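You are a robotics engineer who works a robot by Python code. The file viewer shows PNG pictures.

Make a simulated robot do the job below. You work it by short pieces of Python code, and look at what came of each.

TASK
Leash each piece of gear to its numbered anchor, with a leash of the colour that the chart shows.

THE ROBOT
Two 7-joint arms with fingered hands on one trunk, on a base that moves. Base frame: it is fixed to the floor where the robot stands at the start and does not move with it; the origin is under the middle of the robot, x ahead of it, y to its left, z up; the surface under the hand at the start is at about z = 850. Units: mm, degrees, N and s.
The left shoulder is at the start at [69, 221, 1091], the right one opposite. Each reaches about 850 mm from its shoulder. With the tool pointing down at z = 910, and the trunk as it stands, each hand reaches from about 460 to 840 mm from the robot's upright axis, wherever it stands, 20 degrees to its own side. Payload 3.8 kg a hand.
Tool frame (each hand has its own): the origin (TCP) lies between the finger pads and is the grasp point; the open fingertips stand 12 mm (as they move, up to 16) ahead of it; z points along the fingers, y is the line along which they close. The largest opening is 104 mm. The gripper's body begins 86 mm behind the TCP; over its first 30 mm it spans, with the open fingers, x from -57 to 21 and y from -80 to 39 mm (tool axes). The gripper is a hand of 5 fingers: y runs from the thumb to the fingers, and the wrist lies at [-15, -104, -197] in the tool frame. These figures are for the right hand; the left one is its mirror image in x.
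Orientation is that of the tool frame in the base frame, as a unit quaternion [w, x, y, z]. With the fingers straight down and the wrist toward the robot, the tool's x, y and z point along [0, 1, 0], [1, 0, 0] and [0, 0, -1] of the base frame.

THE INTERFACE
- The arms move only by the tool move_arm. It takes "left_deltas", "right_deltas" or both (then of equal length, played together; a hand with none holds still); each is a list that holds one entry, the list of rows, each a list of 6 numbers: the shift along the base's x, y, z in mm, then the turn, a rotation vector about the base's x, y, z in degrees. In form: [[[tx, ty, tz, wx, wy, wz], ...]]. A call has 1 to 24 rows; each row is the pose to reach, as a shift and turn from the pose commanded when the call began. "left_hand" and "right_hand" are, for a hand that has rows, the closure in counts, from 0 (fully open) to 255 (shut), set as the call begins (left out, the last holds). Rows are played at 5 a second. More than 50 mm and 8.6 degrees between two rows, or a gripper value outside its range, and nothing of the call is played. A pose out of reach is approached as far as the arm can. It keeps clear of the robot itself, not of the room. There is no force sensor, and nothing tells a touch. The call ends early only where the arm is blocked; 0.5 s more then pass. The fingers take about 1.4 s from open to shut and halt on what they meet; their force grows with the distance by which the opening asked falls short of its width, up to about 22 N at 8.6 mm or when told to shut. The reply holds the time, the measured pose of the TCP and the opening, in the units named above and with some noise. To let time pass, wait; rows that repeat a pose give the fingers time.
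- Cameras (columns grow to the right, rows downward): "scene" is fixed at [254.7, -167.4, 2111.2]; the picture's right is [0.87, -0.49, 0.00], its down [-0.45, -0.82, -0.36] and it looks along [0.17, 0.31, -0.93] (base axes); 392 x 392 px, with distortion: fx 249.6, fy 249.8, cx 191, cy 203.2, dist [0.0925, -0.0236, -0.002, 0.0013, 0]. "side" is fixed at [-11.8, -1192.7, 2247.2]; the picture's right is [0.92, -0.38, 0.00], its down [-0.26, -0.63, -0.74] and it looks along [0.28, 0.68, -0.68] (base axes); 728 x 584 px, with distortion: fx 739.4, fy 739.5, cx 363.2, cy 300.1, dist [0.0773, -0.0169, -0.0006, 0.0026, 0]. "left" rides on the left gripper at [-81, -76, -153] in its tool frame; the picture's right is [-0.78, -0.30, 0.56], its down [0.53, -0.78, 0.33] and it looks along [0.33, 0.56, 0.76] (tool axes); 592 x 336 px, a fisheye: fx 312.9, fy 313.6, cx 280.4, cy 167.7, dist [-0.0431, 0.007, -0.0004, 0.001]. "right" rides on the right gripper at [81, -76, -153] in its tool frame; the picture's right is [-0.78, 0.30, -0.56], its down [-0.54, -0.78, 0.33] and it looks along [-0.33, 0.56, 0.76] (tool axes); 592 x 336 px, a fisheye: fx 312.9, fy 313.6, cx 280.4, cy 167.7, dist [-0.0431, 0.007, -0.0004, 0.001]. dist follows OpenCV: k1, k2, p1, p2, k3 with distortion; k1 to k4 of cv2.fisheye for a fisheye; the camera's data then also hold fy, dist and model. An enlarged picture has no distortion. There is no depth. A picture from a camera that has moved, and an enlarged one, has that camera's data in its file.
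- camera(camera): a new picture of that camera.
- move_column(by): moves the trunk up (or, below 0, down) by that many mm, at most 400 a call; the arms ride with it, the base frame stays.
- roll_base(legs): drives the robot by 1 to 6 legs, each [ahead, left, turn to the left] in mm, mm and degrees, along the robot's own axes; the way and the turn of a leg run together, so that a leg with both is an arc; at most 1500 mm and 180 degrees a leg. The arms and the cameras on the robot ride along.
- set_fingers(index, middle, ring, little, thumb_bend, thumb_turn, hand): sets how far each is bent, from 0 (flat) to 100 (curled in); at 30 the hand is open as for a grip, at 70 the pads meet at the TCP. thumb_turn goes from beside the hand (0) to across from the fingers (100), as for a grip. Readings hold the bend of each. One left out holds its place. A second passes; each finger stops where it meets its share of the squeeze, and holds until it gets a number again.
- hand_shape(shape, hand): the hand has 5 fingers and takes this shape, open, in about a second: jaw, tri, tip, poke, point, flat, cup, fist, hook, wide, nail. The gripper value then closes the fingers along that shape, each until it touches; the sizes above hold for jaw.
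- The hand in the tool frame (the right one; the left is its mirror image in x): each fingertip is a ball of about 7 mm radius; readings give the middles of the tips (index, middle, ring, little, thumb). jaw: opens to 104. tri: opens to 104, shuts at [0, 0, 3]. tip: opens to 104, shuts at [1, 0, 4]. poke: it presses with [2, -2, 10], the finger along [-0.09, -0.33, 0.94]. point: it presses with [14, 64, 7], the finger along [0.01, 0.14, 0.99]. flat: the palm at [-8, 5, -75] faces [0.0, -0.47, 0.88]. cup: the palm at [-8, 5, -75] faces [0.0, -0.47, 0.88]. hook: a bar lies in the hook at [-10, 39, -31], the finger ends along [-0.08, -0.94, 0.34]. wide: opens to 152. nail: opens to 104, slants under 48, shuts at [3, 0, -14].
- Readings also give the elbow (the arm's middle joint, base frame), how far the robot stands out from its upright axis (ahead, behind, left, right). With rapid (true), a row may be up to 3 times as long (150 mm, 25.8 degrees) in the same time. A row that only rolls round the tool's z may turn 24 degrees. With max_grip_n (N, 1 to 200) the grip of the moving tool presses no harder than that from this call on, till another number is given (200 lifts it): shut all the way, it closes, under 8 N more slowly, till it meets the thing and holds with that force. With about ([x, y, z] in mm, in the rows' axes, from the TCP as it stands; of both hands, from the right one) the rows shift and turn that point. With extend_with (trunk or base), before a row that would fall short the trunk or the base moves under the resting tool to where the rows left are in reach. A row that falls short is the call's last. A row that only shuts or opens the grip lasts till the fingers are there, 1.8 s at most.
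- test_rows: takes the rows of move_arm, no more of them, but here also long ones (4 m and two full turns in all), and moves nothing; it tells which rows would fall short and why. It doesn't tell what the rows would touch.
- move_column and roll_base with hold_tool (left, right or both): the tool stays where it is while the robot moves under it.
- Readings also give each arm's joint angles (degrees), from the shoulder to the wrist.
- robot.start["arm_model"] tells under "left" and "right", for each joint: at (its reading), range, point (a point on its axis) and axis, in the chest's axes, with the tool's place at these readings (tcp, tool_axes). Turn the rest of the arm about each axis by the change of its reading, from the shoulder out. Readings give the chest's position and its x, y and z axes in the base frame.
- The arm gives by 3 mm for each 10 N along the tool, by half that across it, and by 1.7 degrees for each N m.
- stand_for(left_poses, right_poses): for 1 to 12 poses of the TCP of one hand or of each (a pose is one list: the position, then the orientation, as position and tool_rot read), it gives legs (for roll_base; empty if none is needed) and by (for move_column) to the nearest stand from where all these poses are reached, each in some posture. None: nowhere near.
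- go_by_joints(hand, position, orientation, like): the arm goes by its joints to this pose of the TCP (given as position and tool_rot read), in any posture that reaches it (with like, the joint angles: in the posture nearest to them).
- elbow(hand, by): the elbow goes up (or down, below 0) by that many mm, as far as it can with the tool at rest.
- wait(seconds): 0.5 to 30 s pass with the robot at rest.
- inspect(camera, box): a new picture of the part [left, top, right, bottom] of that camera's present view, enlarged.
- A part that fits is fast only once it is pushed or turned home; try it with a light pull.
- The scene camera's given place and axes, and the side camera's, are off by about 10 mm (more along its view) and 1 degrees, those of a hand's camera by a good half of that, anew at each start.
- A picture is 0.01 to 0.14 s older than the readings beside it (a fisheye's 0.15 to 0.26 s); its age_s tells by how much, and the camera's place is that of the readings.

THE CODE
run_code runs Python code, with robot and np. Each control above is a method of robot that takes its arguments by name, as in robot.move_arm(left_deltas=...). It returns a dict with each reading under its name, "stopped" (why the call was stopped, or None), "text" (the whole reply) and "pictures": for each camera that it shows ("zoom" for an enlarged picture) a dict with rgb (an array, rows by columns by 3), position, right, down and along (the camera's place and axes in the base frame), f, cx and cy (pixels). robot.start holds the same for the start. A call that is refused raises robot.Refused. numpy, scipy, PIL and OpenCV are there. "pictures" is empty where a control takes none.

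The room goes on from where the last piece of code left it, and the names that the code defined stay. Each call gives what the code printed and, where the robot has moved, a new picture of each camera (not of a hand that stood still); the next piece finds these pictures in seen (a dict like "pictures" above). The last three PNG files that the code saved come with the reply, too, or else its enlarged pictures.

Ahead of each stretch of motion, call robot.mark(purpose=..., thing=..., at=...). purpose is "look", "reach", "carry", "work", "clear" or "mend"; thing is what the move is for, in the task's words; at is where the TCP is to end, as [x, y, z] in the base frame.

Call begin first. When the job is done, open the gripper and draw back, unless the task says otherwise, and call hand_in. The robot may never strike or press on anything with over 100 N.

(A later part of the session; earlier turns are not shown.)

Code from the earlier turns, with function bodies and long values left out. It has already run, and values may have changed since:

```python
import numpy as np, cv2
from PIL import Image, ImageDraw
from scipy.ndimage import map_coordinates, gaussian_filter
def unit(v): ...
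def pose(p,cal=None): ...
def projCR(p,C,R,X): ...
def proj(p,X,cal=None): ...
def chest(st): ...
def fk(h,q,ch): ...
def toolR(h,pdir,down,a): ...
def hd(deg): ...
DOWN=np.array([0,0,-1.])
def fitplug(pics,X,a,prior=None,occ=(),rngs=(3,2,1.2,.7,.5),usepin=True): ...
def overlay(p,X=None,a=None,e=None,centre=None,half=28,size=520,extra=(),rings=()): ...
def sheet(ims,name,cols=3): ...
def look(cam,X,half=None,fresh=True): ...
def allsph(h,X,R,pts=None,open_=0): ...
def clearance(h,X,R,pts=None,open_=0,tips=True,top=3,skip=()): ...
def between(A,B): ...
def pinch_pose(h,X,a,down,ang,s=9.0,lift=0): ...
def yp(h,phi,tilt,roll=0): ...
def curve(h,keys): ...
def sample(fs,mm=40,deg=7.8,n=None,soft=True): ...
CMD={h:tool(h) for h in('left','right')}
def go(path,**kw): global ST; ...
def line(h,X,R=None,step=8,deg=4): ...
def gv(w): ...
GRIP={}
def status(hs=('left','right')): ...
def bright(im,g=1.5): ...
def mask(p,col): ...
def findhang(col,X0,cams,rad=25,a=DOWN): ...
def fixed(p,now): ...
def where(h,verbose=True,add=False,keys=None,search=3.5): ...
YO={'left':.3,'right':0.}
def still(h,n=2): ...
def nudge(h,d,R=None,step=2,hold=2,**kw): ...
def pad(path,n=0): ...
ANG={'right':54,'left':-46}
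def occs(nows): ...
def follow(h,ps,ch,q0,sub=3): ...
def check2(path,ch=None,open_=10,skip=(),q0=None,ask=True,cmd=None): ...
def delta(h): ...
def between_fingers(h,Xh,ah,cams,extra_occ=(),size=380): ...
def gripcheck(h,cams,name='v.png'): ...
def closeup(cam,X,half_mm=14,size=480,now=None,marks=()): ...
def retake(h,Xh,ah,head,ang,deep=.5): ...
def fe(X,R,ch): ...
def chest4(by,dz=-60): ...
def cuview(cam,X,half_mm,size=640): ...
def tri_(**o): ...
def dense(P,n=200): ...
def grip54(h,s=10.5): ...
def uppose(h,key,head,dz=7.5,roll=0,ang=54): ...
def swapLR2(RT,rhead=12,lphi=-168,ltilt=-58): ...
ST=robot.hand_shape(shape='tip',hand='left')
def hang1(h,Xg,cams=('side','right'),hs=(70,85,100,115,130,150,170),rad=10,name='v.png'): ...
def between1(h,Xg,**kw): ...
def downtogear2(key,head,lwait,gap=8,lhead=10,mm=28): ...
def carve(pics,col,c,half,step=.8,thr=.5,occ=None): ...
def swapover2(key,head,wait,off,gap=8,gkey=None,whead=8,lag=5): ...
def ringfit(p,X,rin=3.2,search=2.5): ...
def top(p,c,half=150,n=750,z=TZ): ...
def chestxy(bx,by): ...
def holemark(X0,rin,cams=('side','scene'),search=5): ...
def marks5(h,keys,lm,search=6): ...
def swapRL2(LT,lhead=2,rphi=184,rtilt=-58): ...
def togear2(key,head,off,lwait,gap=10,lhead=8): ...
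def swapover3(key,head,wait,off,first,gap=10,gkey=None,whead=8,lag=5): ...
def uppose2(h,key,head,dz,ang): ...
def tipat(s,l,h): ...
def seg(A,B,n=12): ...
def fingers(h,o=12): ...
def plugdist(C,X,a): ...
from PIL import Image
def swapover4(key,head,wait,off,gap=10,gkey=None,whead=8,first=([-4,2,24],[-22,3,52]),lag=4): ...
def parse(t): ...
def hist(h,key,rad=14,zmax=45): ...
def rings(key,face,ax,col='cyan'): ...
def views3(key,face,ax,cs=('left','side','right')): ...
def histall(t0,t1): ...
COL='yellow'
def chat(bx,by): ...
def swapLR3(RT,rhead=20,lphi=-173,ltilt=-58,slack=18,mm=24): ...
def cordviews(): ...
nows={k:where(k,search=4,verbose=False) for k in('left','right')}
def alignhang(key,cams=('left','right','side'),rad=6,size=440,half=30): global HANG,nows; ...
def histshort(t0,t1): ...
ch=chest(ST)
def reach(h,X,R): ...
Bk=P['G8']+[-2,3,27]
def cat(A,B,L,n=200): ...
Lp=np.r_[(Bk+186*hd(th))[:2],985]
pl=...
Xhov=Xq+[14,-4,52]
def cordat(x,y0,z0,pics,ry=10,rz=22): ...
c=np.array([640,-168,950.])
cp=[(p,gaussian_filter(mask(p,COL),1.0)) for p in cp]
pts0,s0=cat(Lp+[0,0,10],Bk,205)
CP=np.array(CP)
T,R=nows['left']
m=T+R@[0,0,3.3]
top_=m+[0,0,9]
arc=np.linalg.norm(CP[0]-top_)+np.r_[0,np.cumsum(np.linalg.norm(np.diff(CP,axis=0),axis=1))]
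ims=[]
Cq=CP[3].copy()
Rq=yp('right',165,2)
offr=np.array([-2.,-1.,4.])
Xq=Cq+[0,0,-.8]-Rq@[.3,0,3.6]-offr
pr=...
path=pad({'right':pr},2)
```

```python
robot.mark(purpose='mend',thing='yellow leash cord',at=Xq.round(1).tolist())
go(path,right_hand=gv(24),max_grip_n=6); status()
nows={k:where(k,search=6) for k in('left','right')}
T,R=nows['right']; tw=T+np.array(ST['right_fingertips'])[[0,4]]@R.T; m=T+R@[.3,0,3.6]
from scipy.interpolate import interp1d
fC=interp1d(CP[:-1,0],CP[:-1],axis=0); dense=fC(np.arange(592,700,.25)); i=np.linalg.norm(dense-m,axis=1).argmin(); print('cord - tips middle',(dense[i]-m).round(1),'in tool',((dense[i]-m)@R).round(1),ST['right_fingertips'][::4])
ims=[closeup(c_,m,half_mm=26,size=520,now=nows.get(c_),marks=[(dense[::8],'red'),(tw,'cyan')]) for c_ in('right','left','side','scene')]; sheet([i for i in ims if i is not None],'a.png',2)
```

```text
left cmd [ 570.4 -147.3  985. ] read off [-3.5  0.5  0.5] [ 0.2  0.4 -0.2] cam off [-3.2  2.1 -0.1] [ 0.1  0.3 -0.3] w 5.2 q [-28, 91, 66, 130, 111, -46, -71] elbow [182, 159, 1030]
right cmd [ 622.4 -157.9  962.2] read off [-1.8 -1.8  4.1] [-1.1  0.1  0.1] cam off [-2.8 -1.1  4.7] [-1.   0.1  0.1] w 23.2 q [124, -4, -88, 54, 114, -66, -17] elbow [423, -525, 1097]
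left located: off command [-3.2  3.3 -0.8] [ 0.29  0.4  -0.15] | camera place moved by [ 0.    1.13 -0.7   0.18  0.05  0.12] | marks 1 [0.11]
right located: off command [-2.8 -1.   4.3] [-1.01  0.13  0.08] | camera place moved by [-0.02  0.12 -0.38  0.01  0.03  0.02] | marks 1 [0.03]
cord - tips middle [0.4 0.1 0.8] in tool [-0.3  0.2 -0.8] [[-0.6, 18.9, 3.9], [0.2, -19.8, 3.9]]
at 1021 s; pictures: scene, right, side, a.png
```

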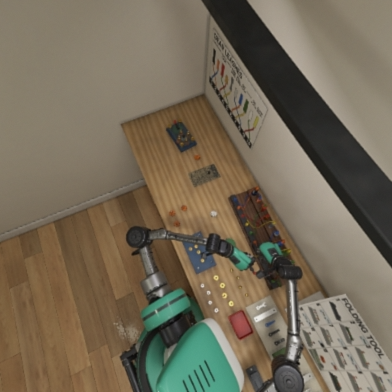

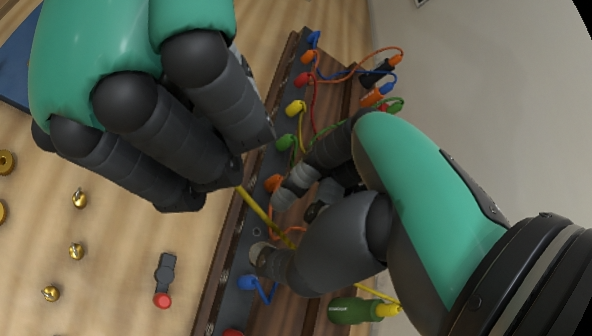

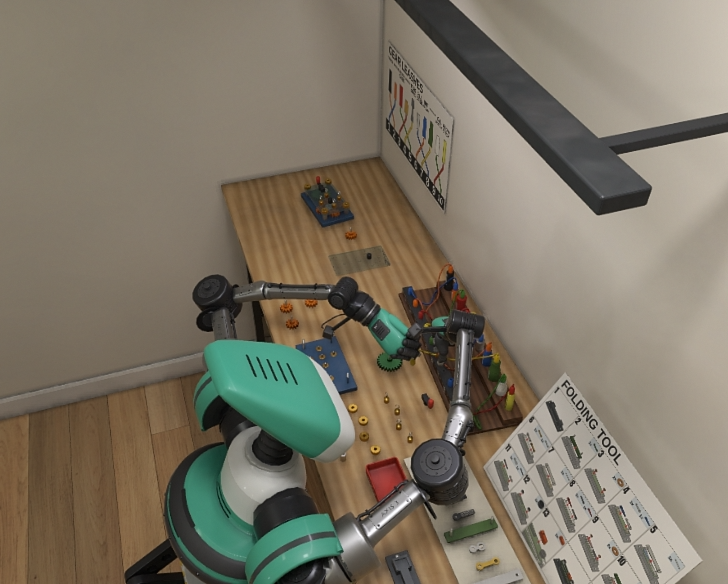

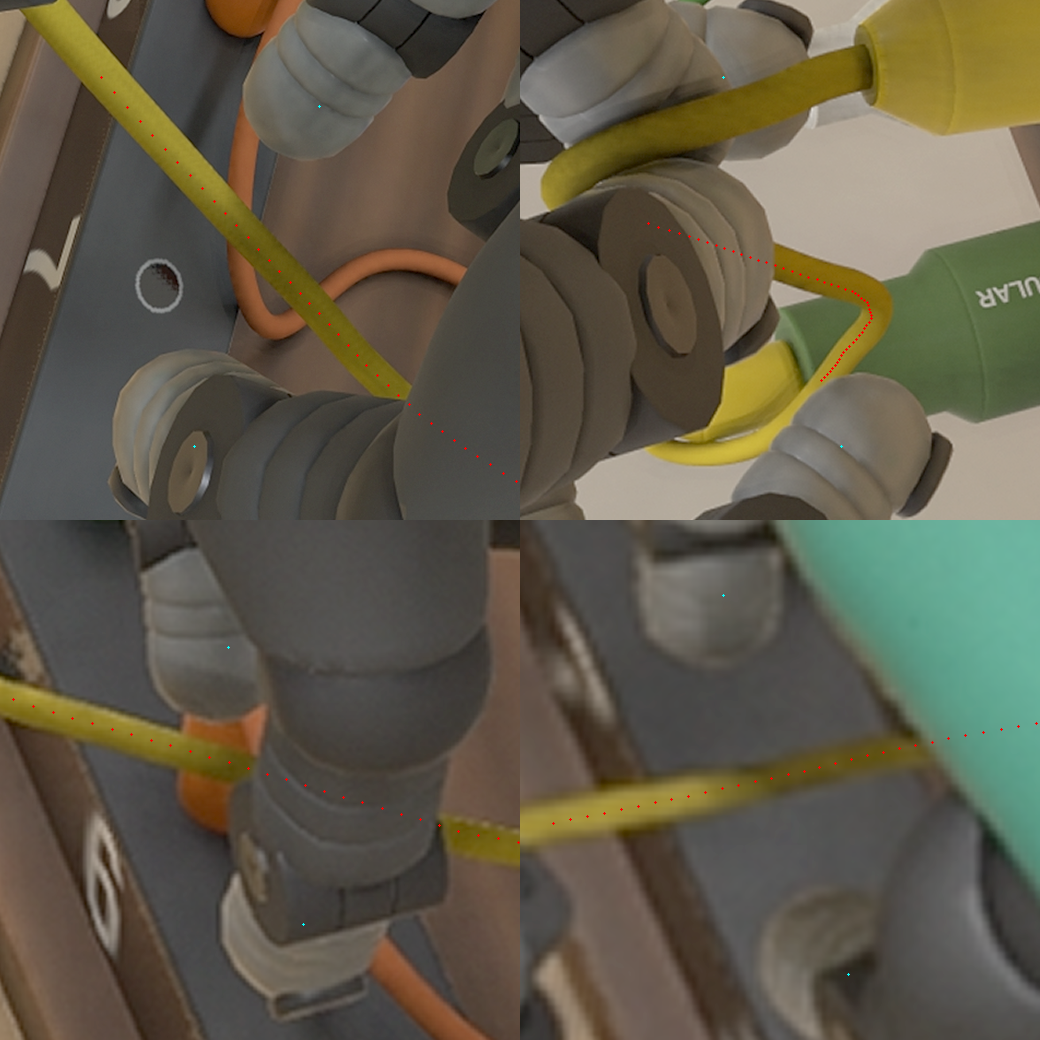

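```python
go({'right':still('right',1)},right_hand=255,max_grip_n=8); go({'right':still('right',1)})
print(ST['right_fingertips'][::4],ST['right_grip_width'])
ims=[closeup(c_,m,half_mm=22,size=520,now=nows.get(c_)) for c_ in('right','left','side','scene')]; sheet([i for i in ims if i is not None],'a.png',2)
# the lift, tested only
R0=CMD['right'][0]; L0=CMD['left'][0]; Q_=np.array([672,-180,1058.]); Rlo=yp('left',-180,-54)
Lend=Q_+[-36,10,-56]
fr=curve('right',[(0,*CMD['right'],165),(.5,R0+(Q_-R0)*[.5,.5,.58],(172,-10)),(1,Q_,(178,-24))])
fl=curve('left',[(0,*CMD['left'],-184),(.5,L0+(Lend-L0)*[.36,.4,.55],(-182,-53)),(1,Lend,Rlo)])
path=pad(sample({'right':fr,'left':fl},mm=12,deg=3),2); check2(path,open_=0)
print([round(np.linalg.norm((a[0]+a[1]@[0,0,3.3]+offr)-(b[0]+b[1]@[0,0,3.3]+[-3,3,8]))) for a,b in zip(path['right'],path['left'])])
print([round(np.linalg.norm(a[0]+offr-Bk)) for a in path['right']])
print([between(allsph('left',*b,None,0),allsph('right',*a,None,0))[0] for a,b in zip(path['right'],path['left'])])
```

```text
[[3.9, 3.8, 4.5], [1.1, -5.1, 3.5]] 0.0
right 14 rows; margin 16 at 5 err 0.0 step 2 end q [132, -4, -85, 49, 109, -64, -40] elbow [408.0, -526.0, 1137.0] clear ((73.1, 'pA8', 'thumbIP'), 0) body 60
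left 14 rows; margin 15 at 0 err 0.0 step 2 end q [-31, 105, 65, 120, 104, -36, -64] elbow [235.0, 142.0, 1076.0] clear ((100.0, 'pA8', 'indexm'), 11) body 181
between arms ((20.5, 'litPIP', 'thumbIP'), 11)
robot: every row is in reach
[58, 57, 56, 56, 56, 58, 59, 60, 61, 62, 63, 64, 64, 64]
[133, 130, 127, 125, 124, 123, 123, 124, 125, 126, 128, 128, 128, 128]
[27.9, 29.2, 28.9, 28.9, 29.6, 30.7, 30.0, 29.0, 27.7, 25.2, 22.4, 20.5, 20.5, 20.5]
at 1024 s; pictures: scene, right, side, a.png
```

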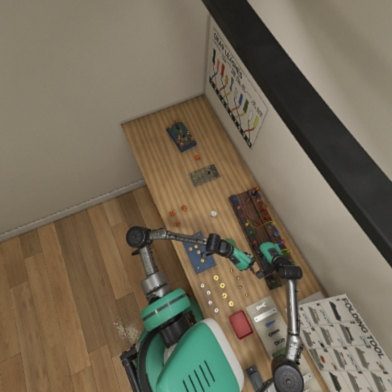

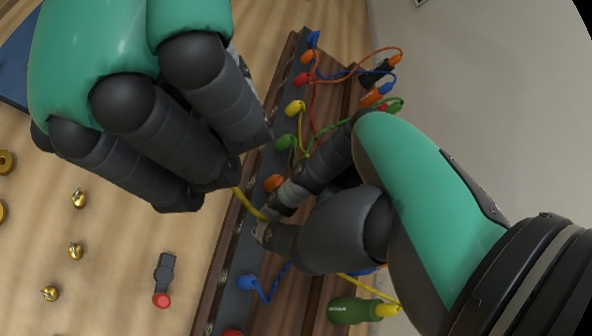

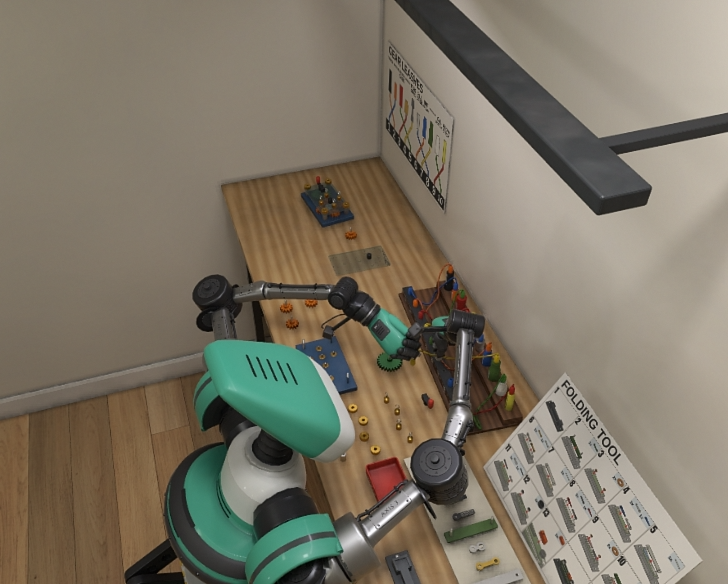

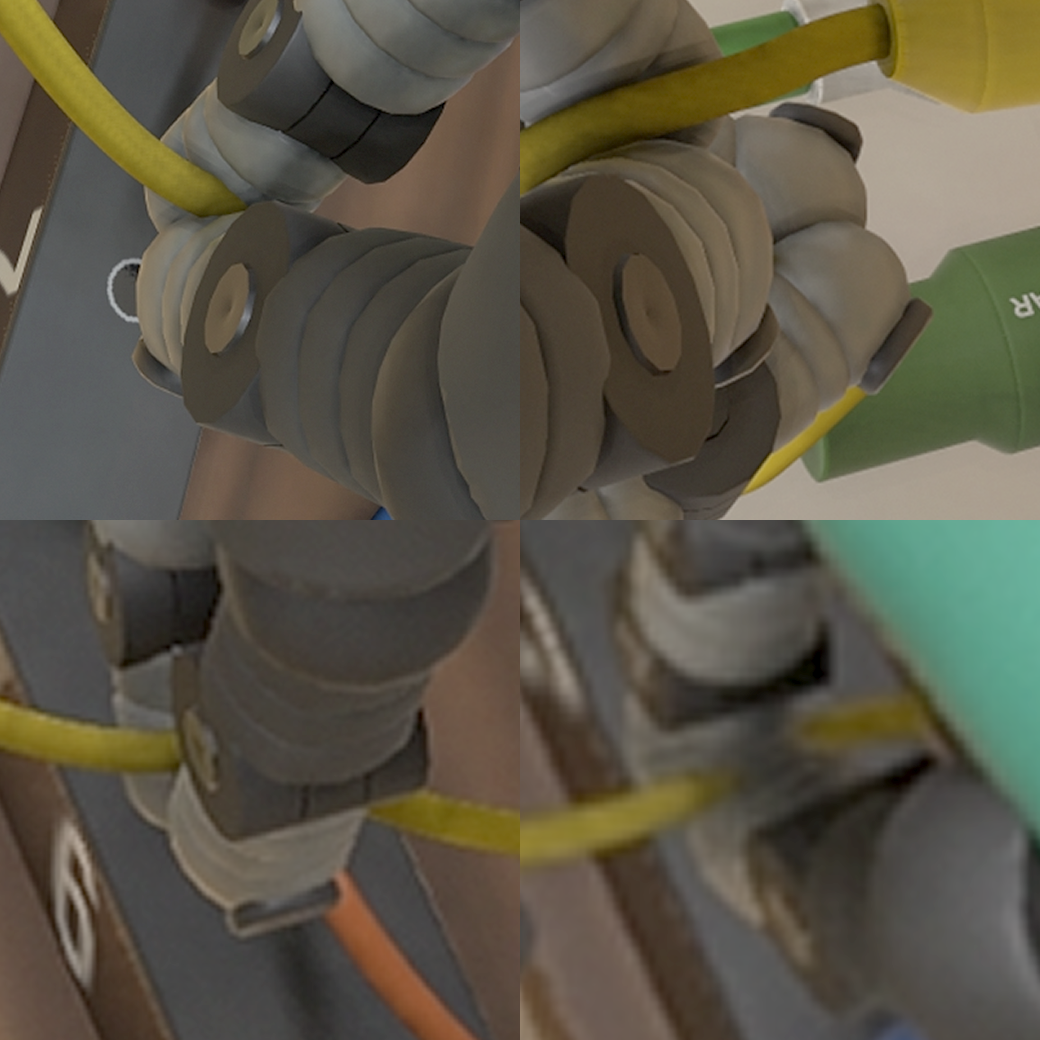

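```python
Lend=Q_+[-34,10,-52]
fl=curve('left',[(0,*CMD['left'],-184),(.5,L0+(Lend-L0)*[.36,.4,.55],(-182,-53)),(1,Lend,Rlo)])
path=pad(sample({'right':fr,'left':fl},mm=12,deg=3),2); check2(path,open_=0)
robot.mark(purpose='mend',thing='yellow leash',at=Q_.tolist())
go(path); status()
nows={k:where(k,search=6) for k in('left','right')}
c=(nows['left'][0]+nows['right'][0])/2
ims=[closeup(c_,c+[0,0,-20],half_mm=60,size=560,now=nows.get(c_)) for c_ in('right','left','side','scene')]; sheet([i for i in ims if i is not None],'a.png',2)
```

```text
right 14 rows; margin 16 at 5 err 0.0 step 2 end q [132, -4, -85, 49, 109, -64, -40] elbow [408.0, -526.0, 1137.0] clear ((73.1, 'pA8', 'thumbIP'), 0) body 60
left 14 rows; margin 15 at 0 err 0.0 step 2 end q [-31, 106, 65, 119, 105, -36, -64] elbow [237.0, 141.0, 1078.0] clear ((102.2, 'post3', 'cam'), 0) body 181
between arms ((18.0, 'litPIP', 'thumbIP'), 11)
robot: every row is in reach
left cmd [ 638. -170. 1006.] read off [-3.4 -1.6  1. ] [ 0.4  0.2 -0. ] cam off [-2.9  0.4 -0.5] [ 0.4 -0.  -0.1] w 5.1 q [-29, 106, 64, 120, 104, -37, -63] elbow [233, 142, 1081]
right cmd [ 672. -180. 1058.] read off [-1.8 -2.3  4.9] [-0.5 -0.  -0.5] cam off [-2.1 -0.5  5.4] [-0.5  0.1 -0.4] w 0.0 q [132, -4, -85, 50, 109, -65, -38] elbow [409, -527, 1143]
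left located: off command [-3.5  1.  -0.7] [ 0.5   0.07 -0.03] | camera place moved by [-0.56  0.45 -0.32  0.1   0.12  0.02] | marks 1 [0.09]
right located: off command [-1.9 -1.3  5.1] [-0.48  0.04 -0.43] | camera place moved by [ 0.07 -0.84 -0.18 -0.03 -0.03 -0.02] | marks 0 []
at 1027 s; pictures: scene, right, left, side, a.png
```

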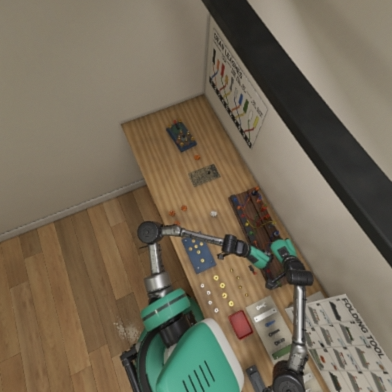

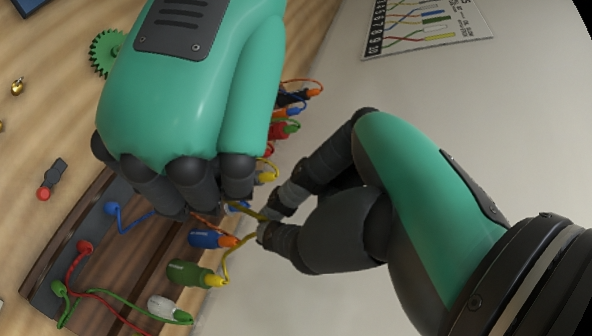

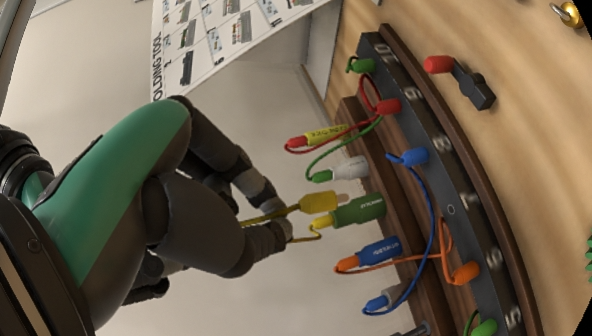

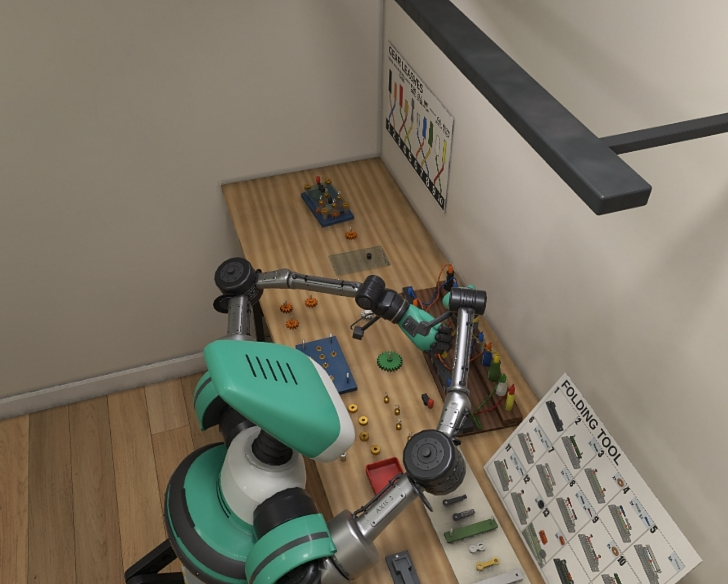

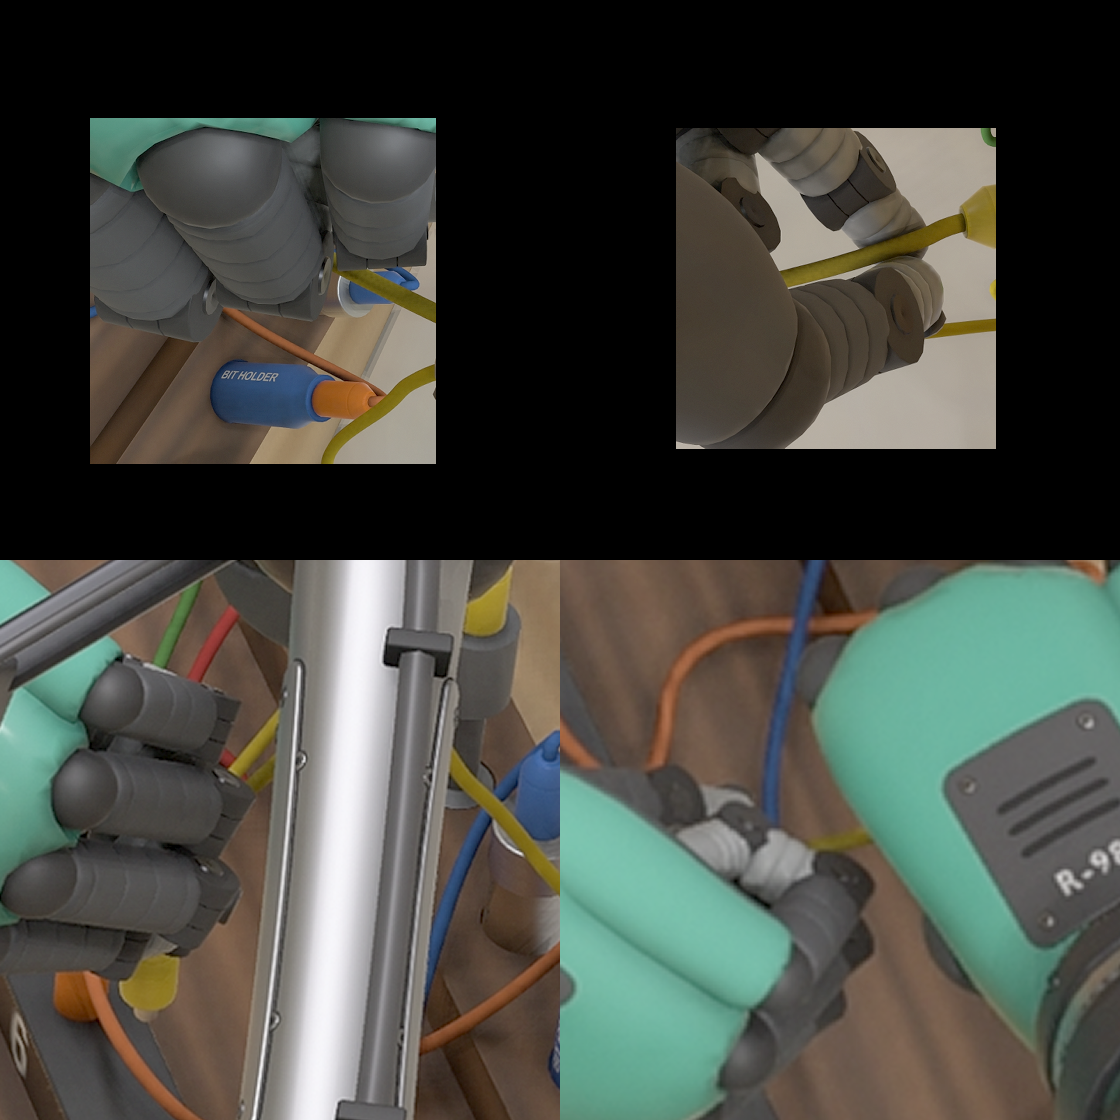

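```python
def seenby(cam,X,S):
    C=np.array({'side':[-11.8,-1192.7,2247.2],'scene':[254.7,-167.4,2111.2]}[cam]) if isinstance(cam,str) else cam
    v=unit(C-X); out=[]
    for n,c,r in S:
        t=np.clip((c-X)@v,0,np.linalg.norm(C-X)-45); d=np.linalg.norm(X+t[:,None]*v-c,axis=1)-r; i=d.argmin(); out.append((round(float(d[i])),n[i]))
    return min(out)
ch=chest(ST); mR=CMD['right'][0]+CMD['right'][1]@[2,0,3.3]
for phi,ti in((178,-24),(178,-40),(178,-50),(195,-40),(210,-40),(165,-45),(160,-30)):
    Rr=yp('right',phi,ti); Xr=mR-Rr@[2,0,3.3]; t=follow('right',line('right',Xr,Rr,deg=3),ch,ST['right_joint angles']); SR=allsph('right',Xr+offr,Rr,fk('right',t[-1][0],ch)[2],0)
    Xpl=mR+offr+[-8,0,-97]; Cr=Xr+offr+Rr@[81,-76,-153]
    for lh in(0,):
        res=[]
        for back in(22,0):
            Rl=toolR('left',DOWN,hd(lh),54); Xl=Xpl-back*hd(lh)-Rl@[0,1,3.3]; SL=allsph('left',Xl,Rl,None,14)
            res.append((between(SL,SR),seenby('side',Xpl,[SL,SR]),seenby('scene',Xpl,[SL,SR]),seenby(Cr,Xpl,[SL,SR])))
        print(phi,ti,'margin',round(t[-1][1]),res)
```

```text
178 -24 margin 19 [((37.9, 'litPIP', 'thumbtip'), (-31, 'fore'), (2, 'litDIP'), (-4, 'litp')), ((23.9, 'litPIP', 'thumbtip'), (-31, 'fore'), (0, 'ringDIP'), (-7, 'MCPs'))]
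178 -40 margin 27 [((37.0, 'litPIP', 'thumbd'), (-3, 'fore'), (-7, 'palm'), (-4, 'MCPs')), ((23.8, 'litp', 'thumbd'), (-3, 'fore'), (-7, 'palm'), (-5, 'midDIP'))]
178 -50 margin 30 [((24.0, 'palm', 'indexMCP'), (5, 'ringPIP'), (-7, 'palm'), (1, 'MCPs')), ((15.1, 'palm', 'indexMCP'), (-1, 'ringPIP'), (-7, 'palm'), (-8, 'MCPs'))]
195 -40 margin 29 [((32.7, 'palm', 'indexp'), (-21, 'fore'), (-4, 'palm'), (-7, 'ringPIP')), ((18.1, 'palm', 'indexp'), (-21, 'fore'), (-4, 'palm'), (-3, 'midDIP'))]
210 -40 margin 26 [((29.4, 'palm', 'indexp'), (-4, 'cam'), (-4, 'indexp'), (5, 'ringPIP')), ((12.2, 'palm', 'indexPIP'), (-4, 'cam'), (-4, 'indexp'), (-2, 'midPIP'))]
165 -45 margin 23 [((29.5, 'litMCP', 'thumbMCP'), (5, 'ringPIP'), (-11, 'palm'), (-7, 'palm')), ((17.4, 'litMCP', 'thumbIP'), (-1, 'ringPIP'), (-11, 'palm'), (-10, 'palm'))]
160 -30 margin 19 [((34.9, 'litPIP', 'thumbtip'), (5, 'ringPIP'), (-2, 'palm'), (-12, 'palm')), ((20.7, 'litMCP', 'thumbIP'), (-1, 'ringPIP'), (-2, 'palm'), (-13, 'palm'))]
at 1027 s; pictures: none, as the robot has not moved
```

```python
Rr=yp('right',162,-35); Xr=mR-Rr@[2,0,3.3]; Xpl=mR+offr+[-8,0,-97]; Rl=toolR('left',DOWN,hd(0),54); Xl=Xpl-28*hd(0)-Rl@[0,1,3.3]-[-3.3,1.5,-.5]
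pl=[CMD['left']]*3+sample({'left':curve('left',[(0,*CMD['left'],-180),(1,Xl,Rl)])},mm=9)['left']
pr=[CMD['right']]*4+line('right',Xr,Rr,deg=4)
path=pad({'left':pl,'right':pr},5); check2(path,open_=14); print(Xl,Xpl)
robot.mark(purpose='mend',thing='yellow leash plug',at=Xl.round(1).tolist())
go(path,left_hand=gv(29)); status()
nows={k:where(k,search=6) for k in('left','right')}
Xh,pics,s=findhang(COL,Xpl+[0,0,-10],['left','side'],rad=16); pics=[fixed(p,nows[p['cam']]) if p['cam'] in nows else p for p in pics]
Xh,ah,info=fitplug(pics,Xh,DOWN,occ=occs(nows)); print(Xh.round(1),ah.round(3),info['n'],round(info['rms'],2),info['sd'])
sheet([bright(overlay(p,Xh,ah,half=42,size=560,centre=Xh+[0,0,15])) for p in pics],'v.png',3)
```

```text
left 14 rows; margin 21 at 13 err 0.0 step 2 end q [-32, 106, 60, 123, 97, -30, -59] elbow [238.0, 141.0, 1072.0] clear ((62.2, 'pA9', 'indexm'), 8) body 194
right 14 rows; margin 19 at 1 err 0.0 step 6 end q [140, -2, -96, 64, 94, -57, -10] elbow [392.0, -535.0, 1170.0] clear ((129.8, 'pG8', 'thumbIP'), 0) body 41
between arms ((20.5, 'litPIP', 'thumbIP'), 0)
robot: every row is in reach
[ 634.14567929 -181.48307863  963.61151804] [ 661.51543537 -180.98307863  961.1718267 ]
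left cmd [ 634.1 -181.5  963.6] read off [-2.1  0.5  2.6] [ 0.4  0.2 -0. ] cam off [-2.5  2.2  1.4] [ 0.4 -0.1 -0.1] w 28.5 q [-36, 105, 64, 124, 96, -32, -58] elbow [237, 145, 1067]
right cmd [ 671.3 -179.9 1058. ] read off [-2.3 -1.8  4.2] [-0.9  0.4 -0.2] cam off [-1.6 -0.8  3.8] [-0.6  0.4 -0.2] w 0.0 q [138, -2, -93, 64, 90, -60, -10] elbow [396, -534, 1167]
left located: off command [-2.8  3.   0.5] [ 0.46  0.01 -0.07] | camera place moved by [-0.31  0.76 -0.88  0.05  0.16  0.06] | marks 1 [0.1]
right located: off command [-1.9 -1.3  4. ] [-0.69  0.39 -0.21] | camera place moved by [-0.32 -0.43  0.17 -0.11 -0.02  0.04] | marks 0 []
[ 658.2 -181.3  960.3] [ 0.012  0.069 -0.998] [18, 49] 0.74 [0.09 0.06 0.08 0.19 0.13]
at 1031 s; pictures: scene, right, left, side, v.png
```

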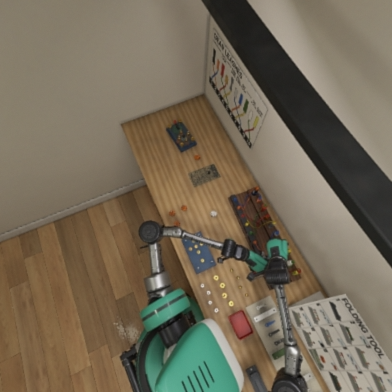

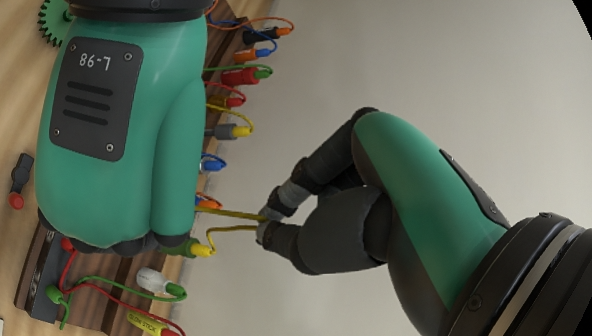

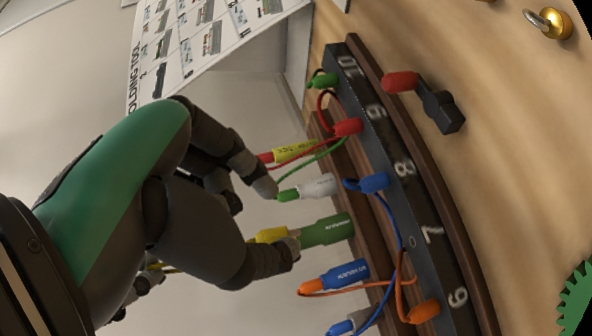

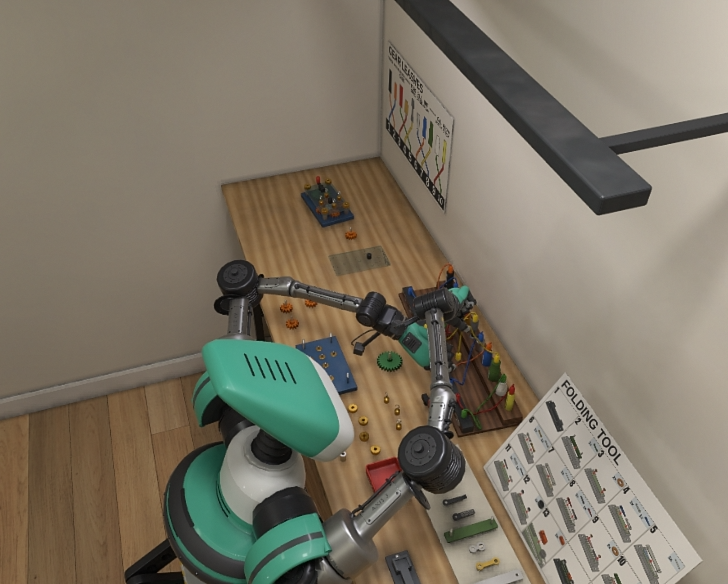

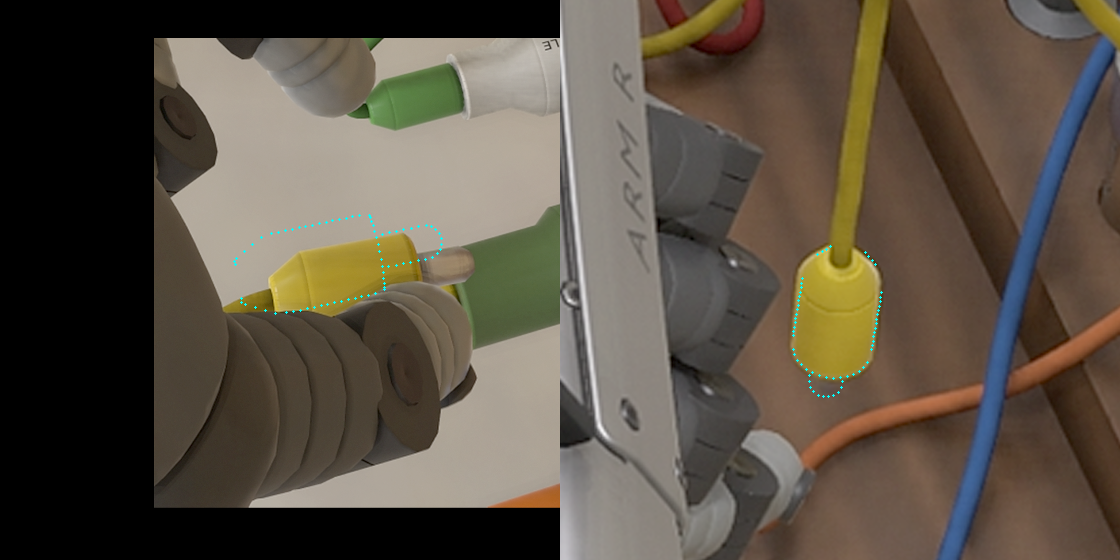

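```python
v=unit(Xh-np.array([-11.8,-1192.7,2247.2]))
Xh,ah,info=fitplug(pics,Xh+7*v,DOWN,occ=occs(nows),rngs=(3,2,1.2,.7)); print(Xh.round(1),ah.round(3),info['n'],round(info['rms'],2),info['sd'],info['bias'])
sheet([bright(overlay(p,Xh,ah,half=30,size=560,centre=Xh+[0,0,10])) for p in pics],'v.png',3)
```

```text
[ 661.  -177.8  955.6] [ 0.105  0.061 -0.993] [52, 51] 0.76 [0.07 0.04 0.05 0.16 0.08] [-0.   -0.11]
at 1031 s; pictures: v.png
```

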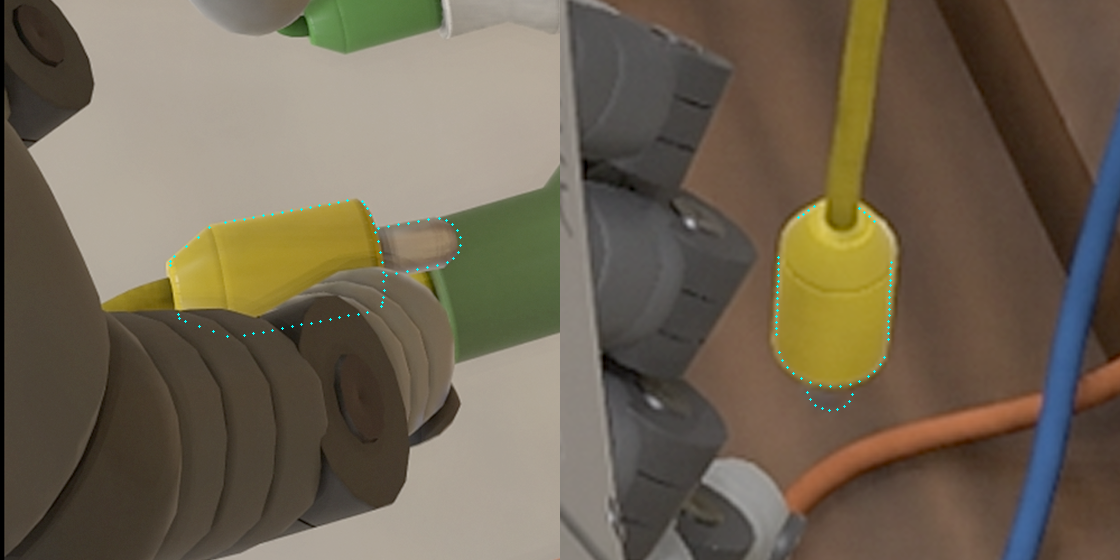

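```python
YO['left']=1.0; ANG['left']=54
m=Xh-10.5*ah; Xt,Rt=pinch_pose('left',m+10.5*DOWN,DOWN,hd(0),57,s=10.5); print(between(allsph('left',Xt,Rt,None,14),allsph('right',*nows['right'],None,0)),clearance('left',Xt,Rt,open_=14,top=1))
retake('left',Xh,ah,0,57,deep=0)
nows={k:where(k,search=4,verbose=False) for k in('left','right')}
X,a,c,s=between_fingers('left',Xh,ah,['left','side'],size=520); print(ST['left_fingertips'][::4])
```

```text
(20.9, 'litPIP', 'thumbtip') [(57.3, 'pA8', 'indextip')]
[ 665.8 -180.   955.2] [ 0.185 -0.003 -0.983] [72, 5] 0.81 s 11.2 delta 2.8 side 1.9 base [ 2.8 -1.9  0.5] angle 46.2 0.2
[[0.1, 20.1, 3.7], [0.6, -20.7, 2.5]]
at 1033 s; pictures: scene, left, side, v.png
```

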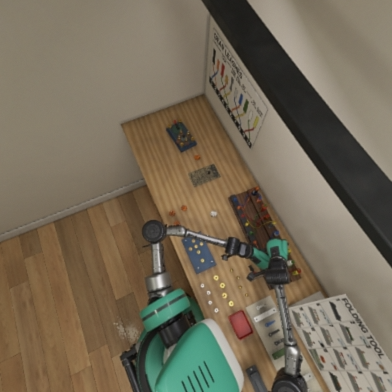

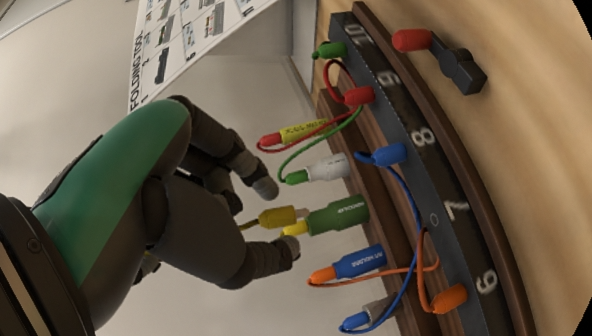

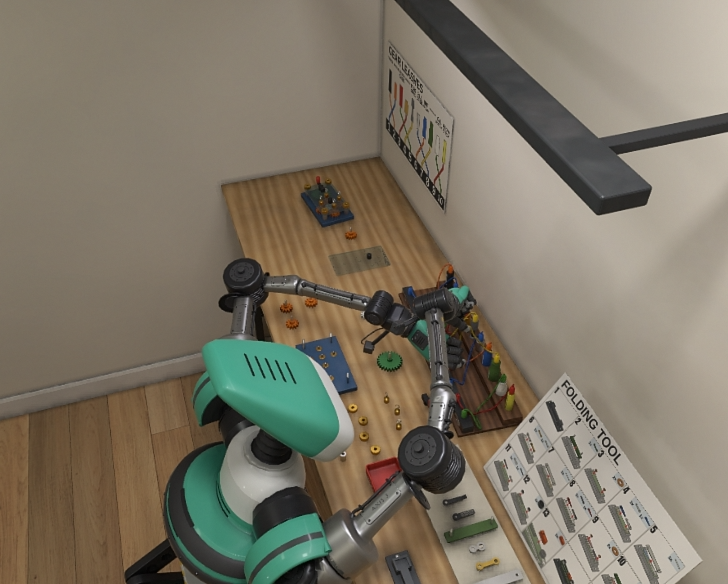

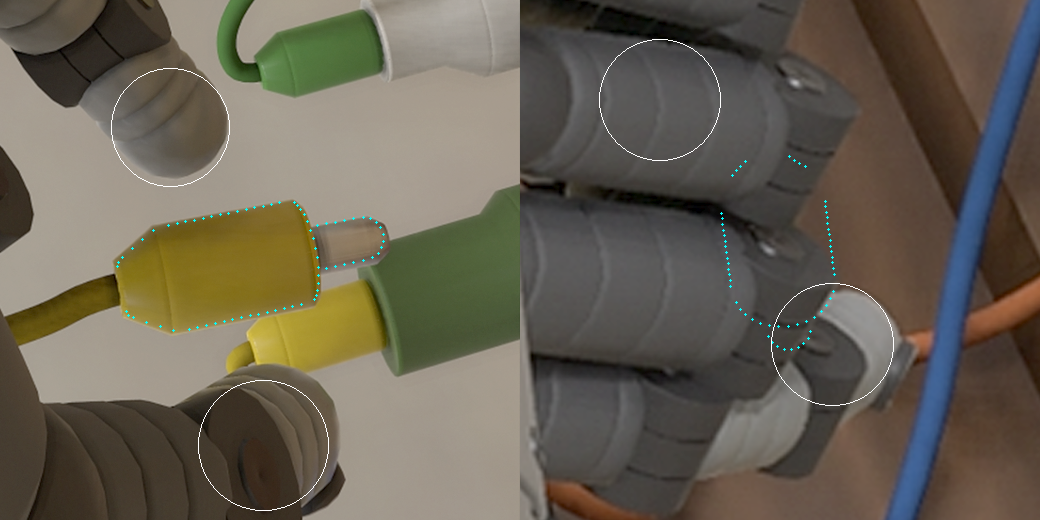

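```python
ps_old=pics[1]; pl_old=pics[0]
pl_new=fixed(look('left',Xh-8*ah),nows['left'])
T,R=nows['left']
def rel(X,a):
    x=(X-T)@R; aa=a@R; s=np.dot(x-[0,0,3.3],aa); c=x-s*aa-[0,0,3.3]; f=unit(np.array([0,0,1.])-aa[2]*aa)
    return f"{X.round(1)} {a.round(3)} s {s:.1f} delta {c@f:.1f} side {c[1]:.1f} angle {np.degrees(np.arctan2(-aa[0],aa[2])):.1f} {np.degrees(np.arcsin(aa[1])):.1f}"
print('before   ',rel(Xh,ah))
X1,a1,info=fitplug([pl_new,ps_old],Xh,ah,occ=[],rngs=(2,1.2,.7)); print('left+side',rel(X1,a1),info['n'],round(info['rms'],2),info['bias'])
X2,a2,info=fitplug([pl_new],Xh,ah,occ=[],rngs=(2,1.2,.7)); print('left only',rel(X2,a2),info['n'],round(info['rms'],2),info['bias'])
sheet([bright(overlay(p,X1,a1,half=26,size=520,centre=X1+[0,0,10])) for p in(pl_new,ps_old,pl_old)],'v.png',3)
```

```text
before    [ 661.  -177.8  955.6] [ 0.105  0.061 -0.993] s 10.0 delta -1.1 side 0.3 angle 50.8 -3.4
left+side [ 661.2 -177.7  955.5] [ 0.124  0.04  -0.992] s 10.2 delta -1.0 side -0.0 angle 49.7 -2.2 [76, 51] 0.75 [-0.04 -0.05]
left only [ 660.1 -177.2  955.8] [ 0.175  0.01  -0.984] s 9.6 delta -2.6 side -0.8 angle 46.7 -0.5 [74] 0.64 [-0.13]
at 1033 s; pictures: v.png
```

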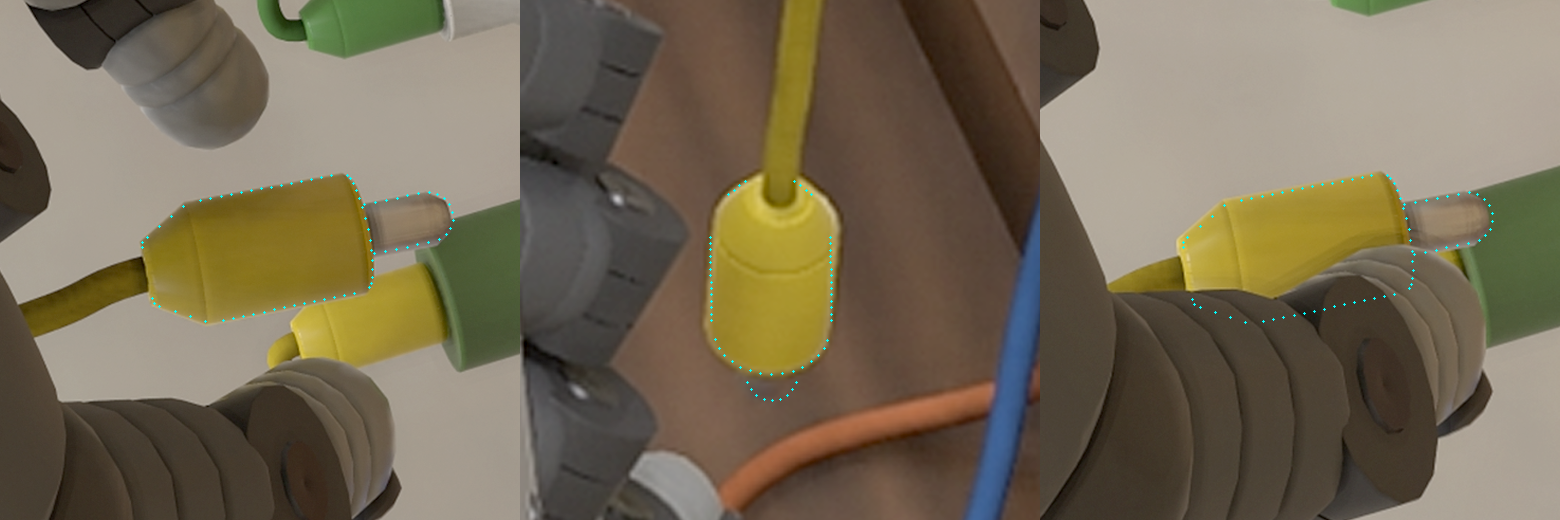

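```python
nudge('left',[-1.2,0,-.1],hold=2)
nows={k:where(k,search=4,verbose=False) for k in('left','right')}; T,R=nows['left']
pl_new=fixed(look('left',Xh-8*ah),nows['left'])
print('before   ',rel(Xh,ah))
X1,a1,info=fitplug([pl_new,ps_old],Xh,ah,occ=[],rngs=(2,1.2,.7)); print('left+side',rel(X1,a1),info['n'],round(info['rms'],2),info['bias'],(T-CMD['left'][0]).round(1))
sheet([bright(overlay(pl_new,X1,a1,half=26,size=520,centre=X1+[0,0,10])),closeup('side',X1+[0,0,10],half_mm=26,size=520,marks=[(T+np.array(ST['left_fingertips'])[[0,4]]@R.T,'red')])],'v.png',3); print(ST['left_fingertips'][::4])
```

```text
before    [ 661.  -177.8  955.6] [ 0.105  0.061 -0.993] s 9.8 delta 0.4 side 0.0 angle 50.8 -3.5
left+side [ 661.3 -177.6  955.7] [ 0.128  0.034 -0.991] s 9.7 delta 0.5 side -0.4 angle 49.5 -2.0 [76, 50] 0.77 [-0.04 -0.03] [-1.9  2.  -0.1]
[[0.1, 20.1, 3.7], [0.6, -20.7, 2.5]]
at 1034 s; pictures: scene, side, v.png
```

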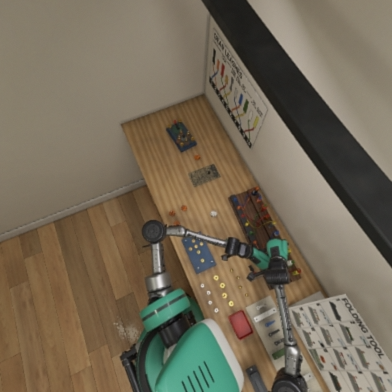

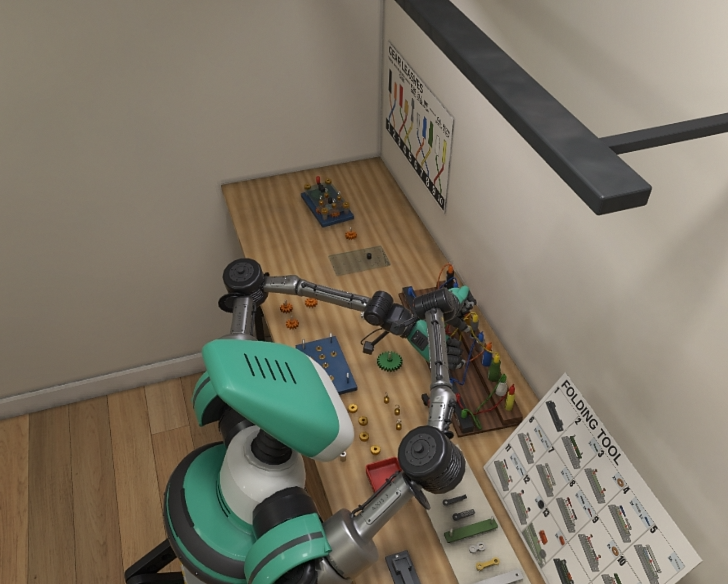

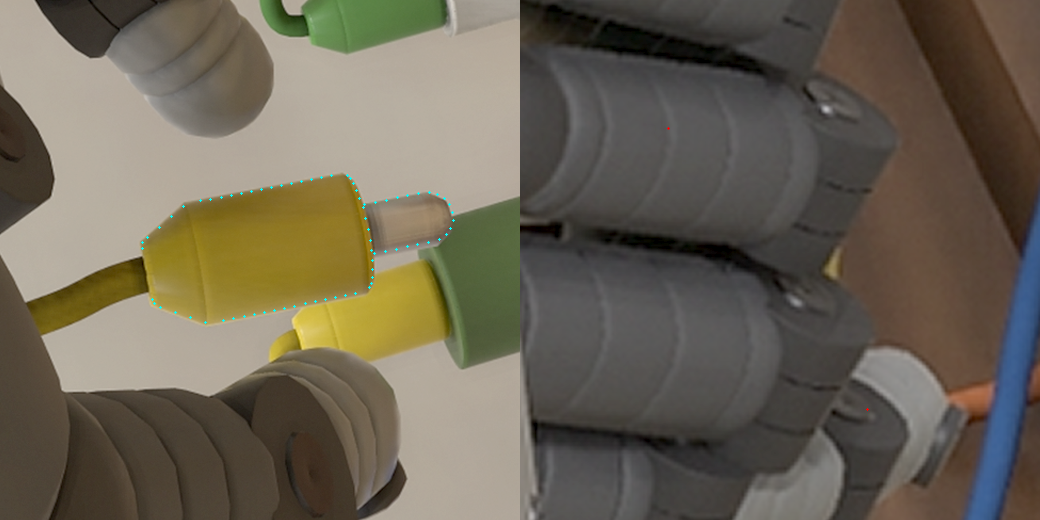

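```python
x=(X1-T)@R; aa=ah@R; GRIP['left']=(np.array([0,.3,3.3])+9.8*aa,aa); YO['left']=.3
go({'left':still('left',1)},left_hand=255,max_grip_n=6); go({'left':still('left',1)})
nows={k:where(k,search=4,verbose=False) for k in('left','right')}
r=gripcheck('left',['left']); print(delta('left'),ST['left_fingertips'][::4],ST['left_grip_width'])
grip0=closeup('left',nows['left'][0],half_mm=26,size=600,now=nows['left']); grip0.save('a.png')
R0,RR0=CMD['right']; pr1=sample({'right':curve('right',[(0,R0,RR0,162),(1,np.array([704,-190,1026.]),(166,-38))])},mm=12)['right']
check2({'right':pr1},open_=12)
```

```text
left tips [[-1.2, 7.7, 4.8], [0.1, -13.6, 3.0]] apart 21.3 w 5.0
left plug: face [-6.97 -1.72 10.43] s 9.0 axis at [-0.2 -1.   4.6] angle 49.3 skew -4.3 | n [61] rms 0.87 sd [0.54 0.27 0.09] bias [0.]
delta 0.8
0.8 [[-1.2, 7.7, 4.8], [0.1, -13.6, 3.0]] 5.0
right 5 rows; margin 22 at 0 err 0.0 step 2 end q [133, 1, -95, 66, 87, -52, -16] elbow [411.0, -548.0, 1142.0] clear ((89.6, 'pG8', 'thumbIP'), 4) body 53
between arms ((16.2, 'litPIP', 'thumbtip'), 0)
robot: every row is in reach
at 1036 s; pictures: scene, left, side, v.png, a.png
```

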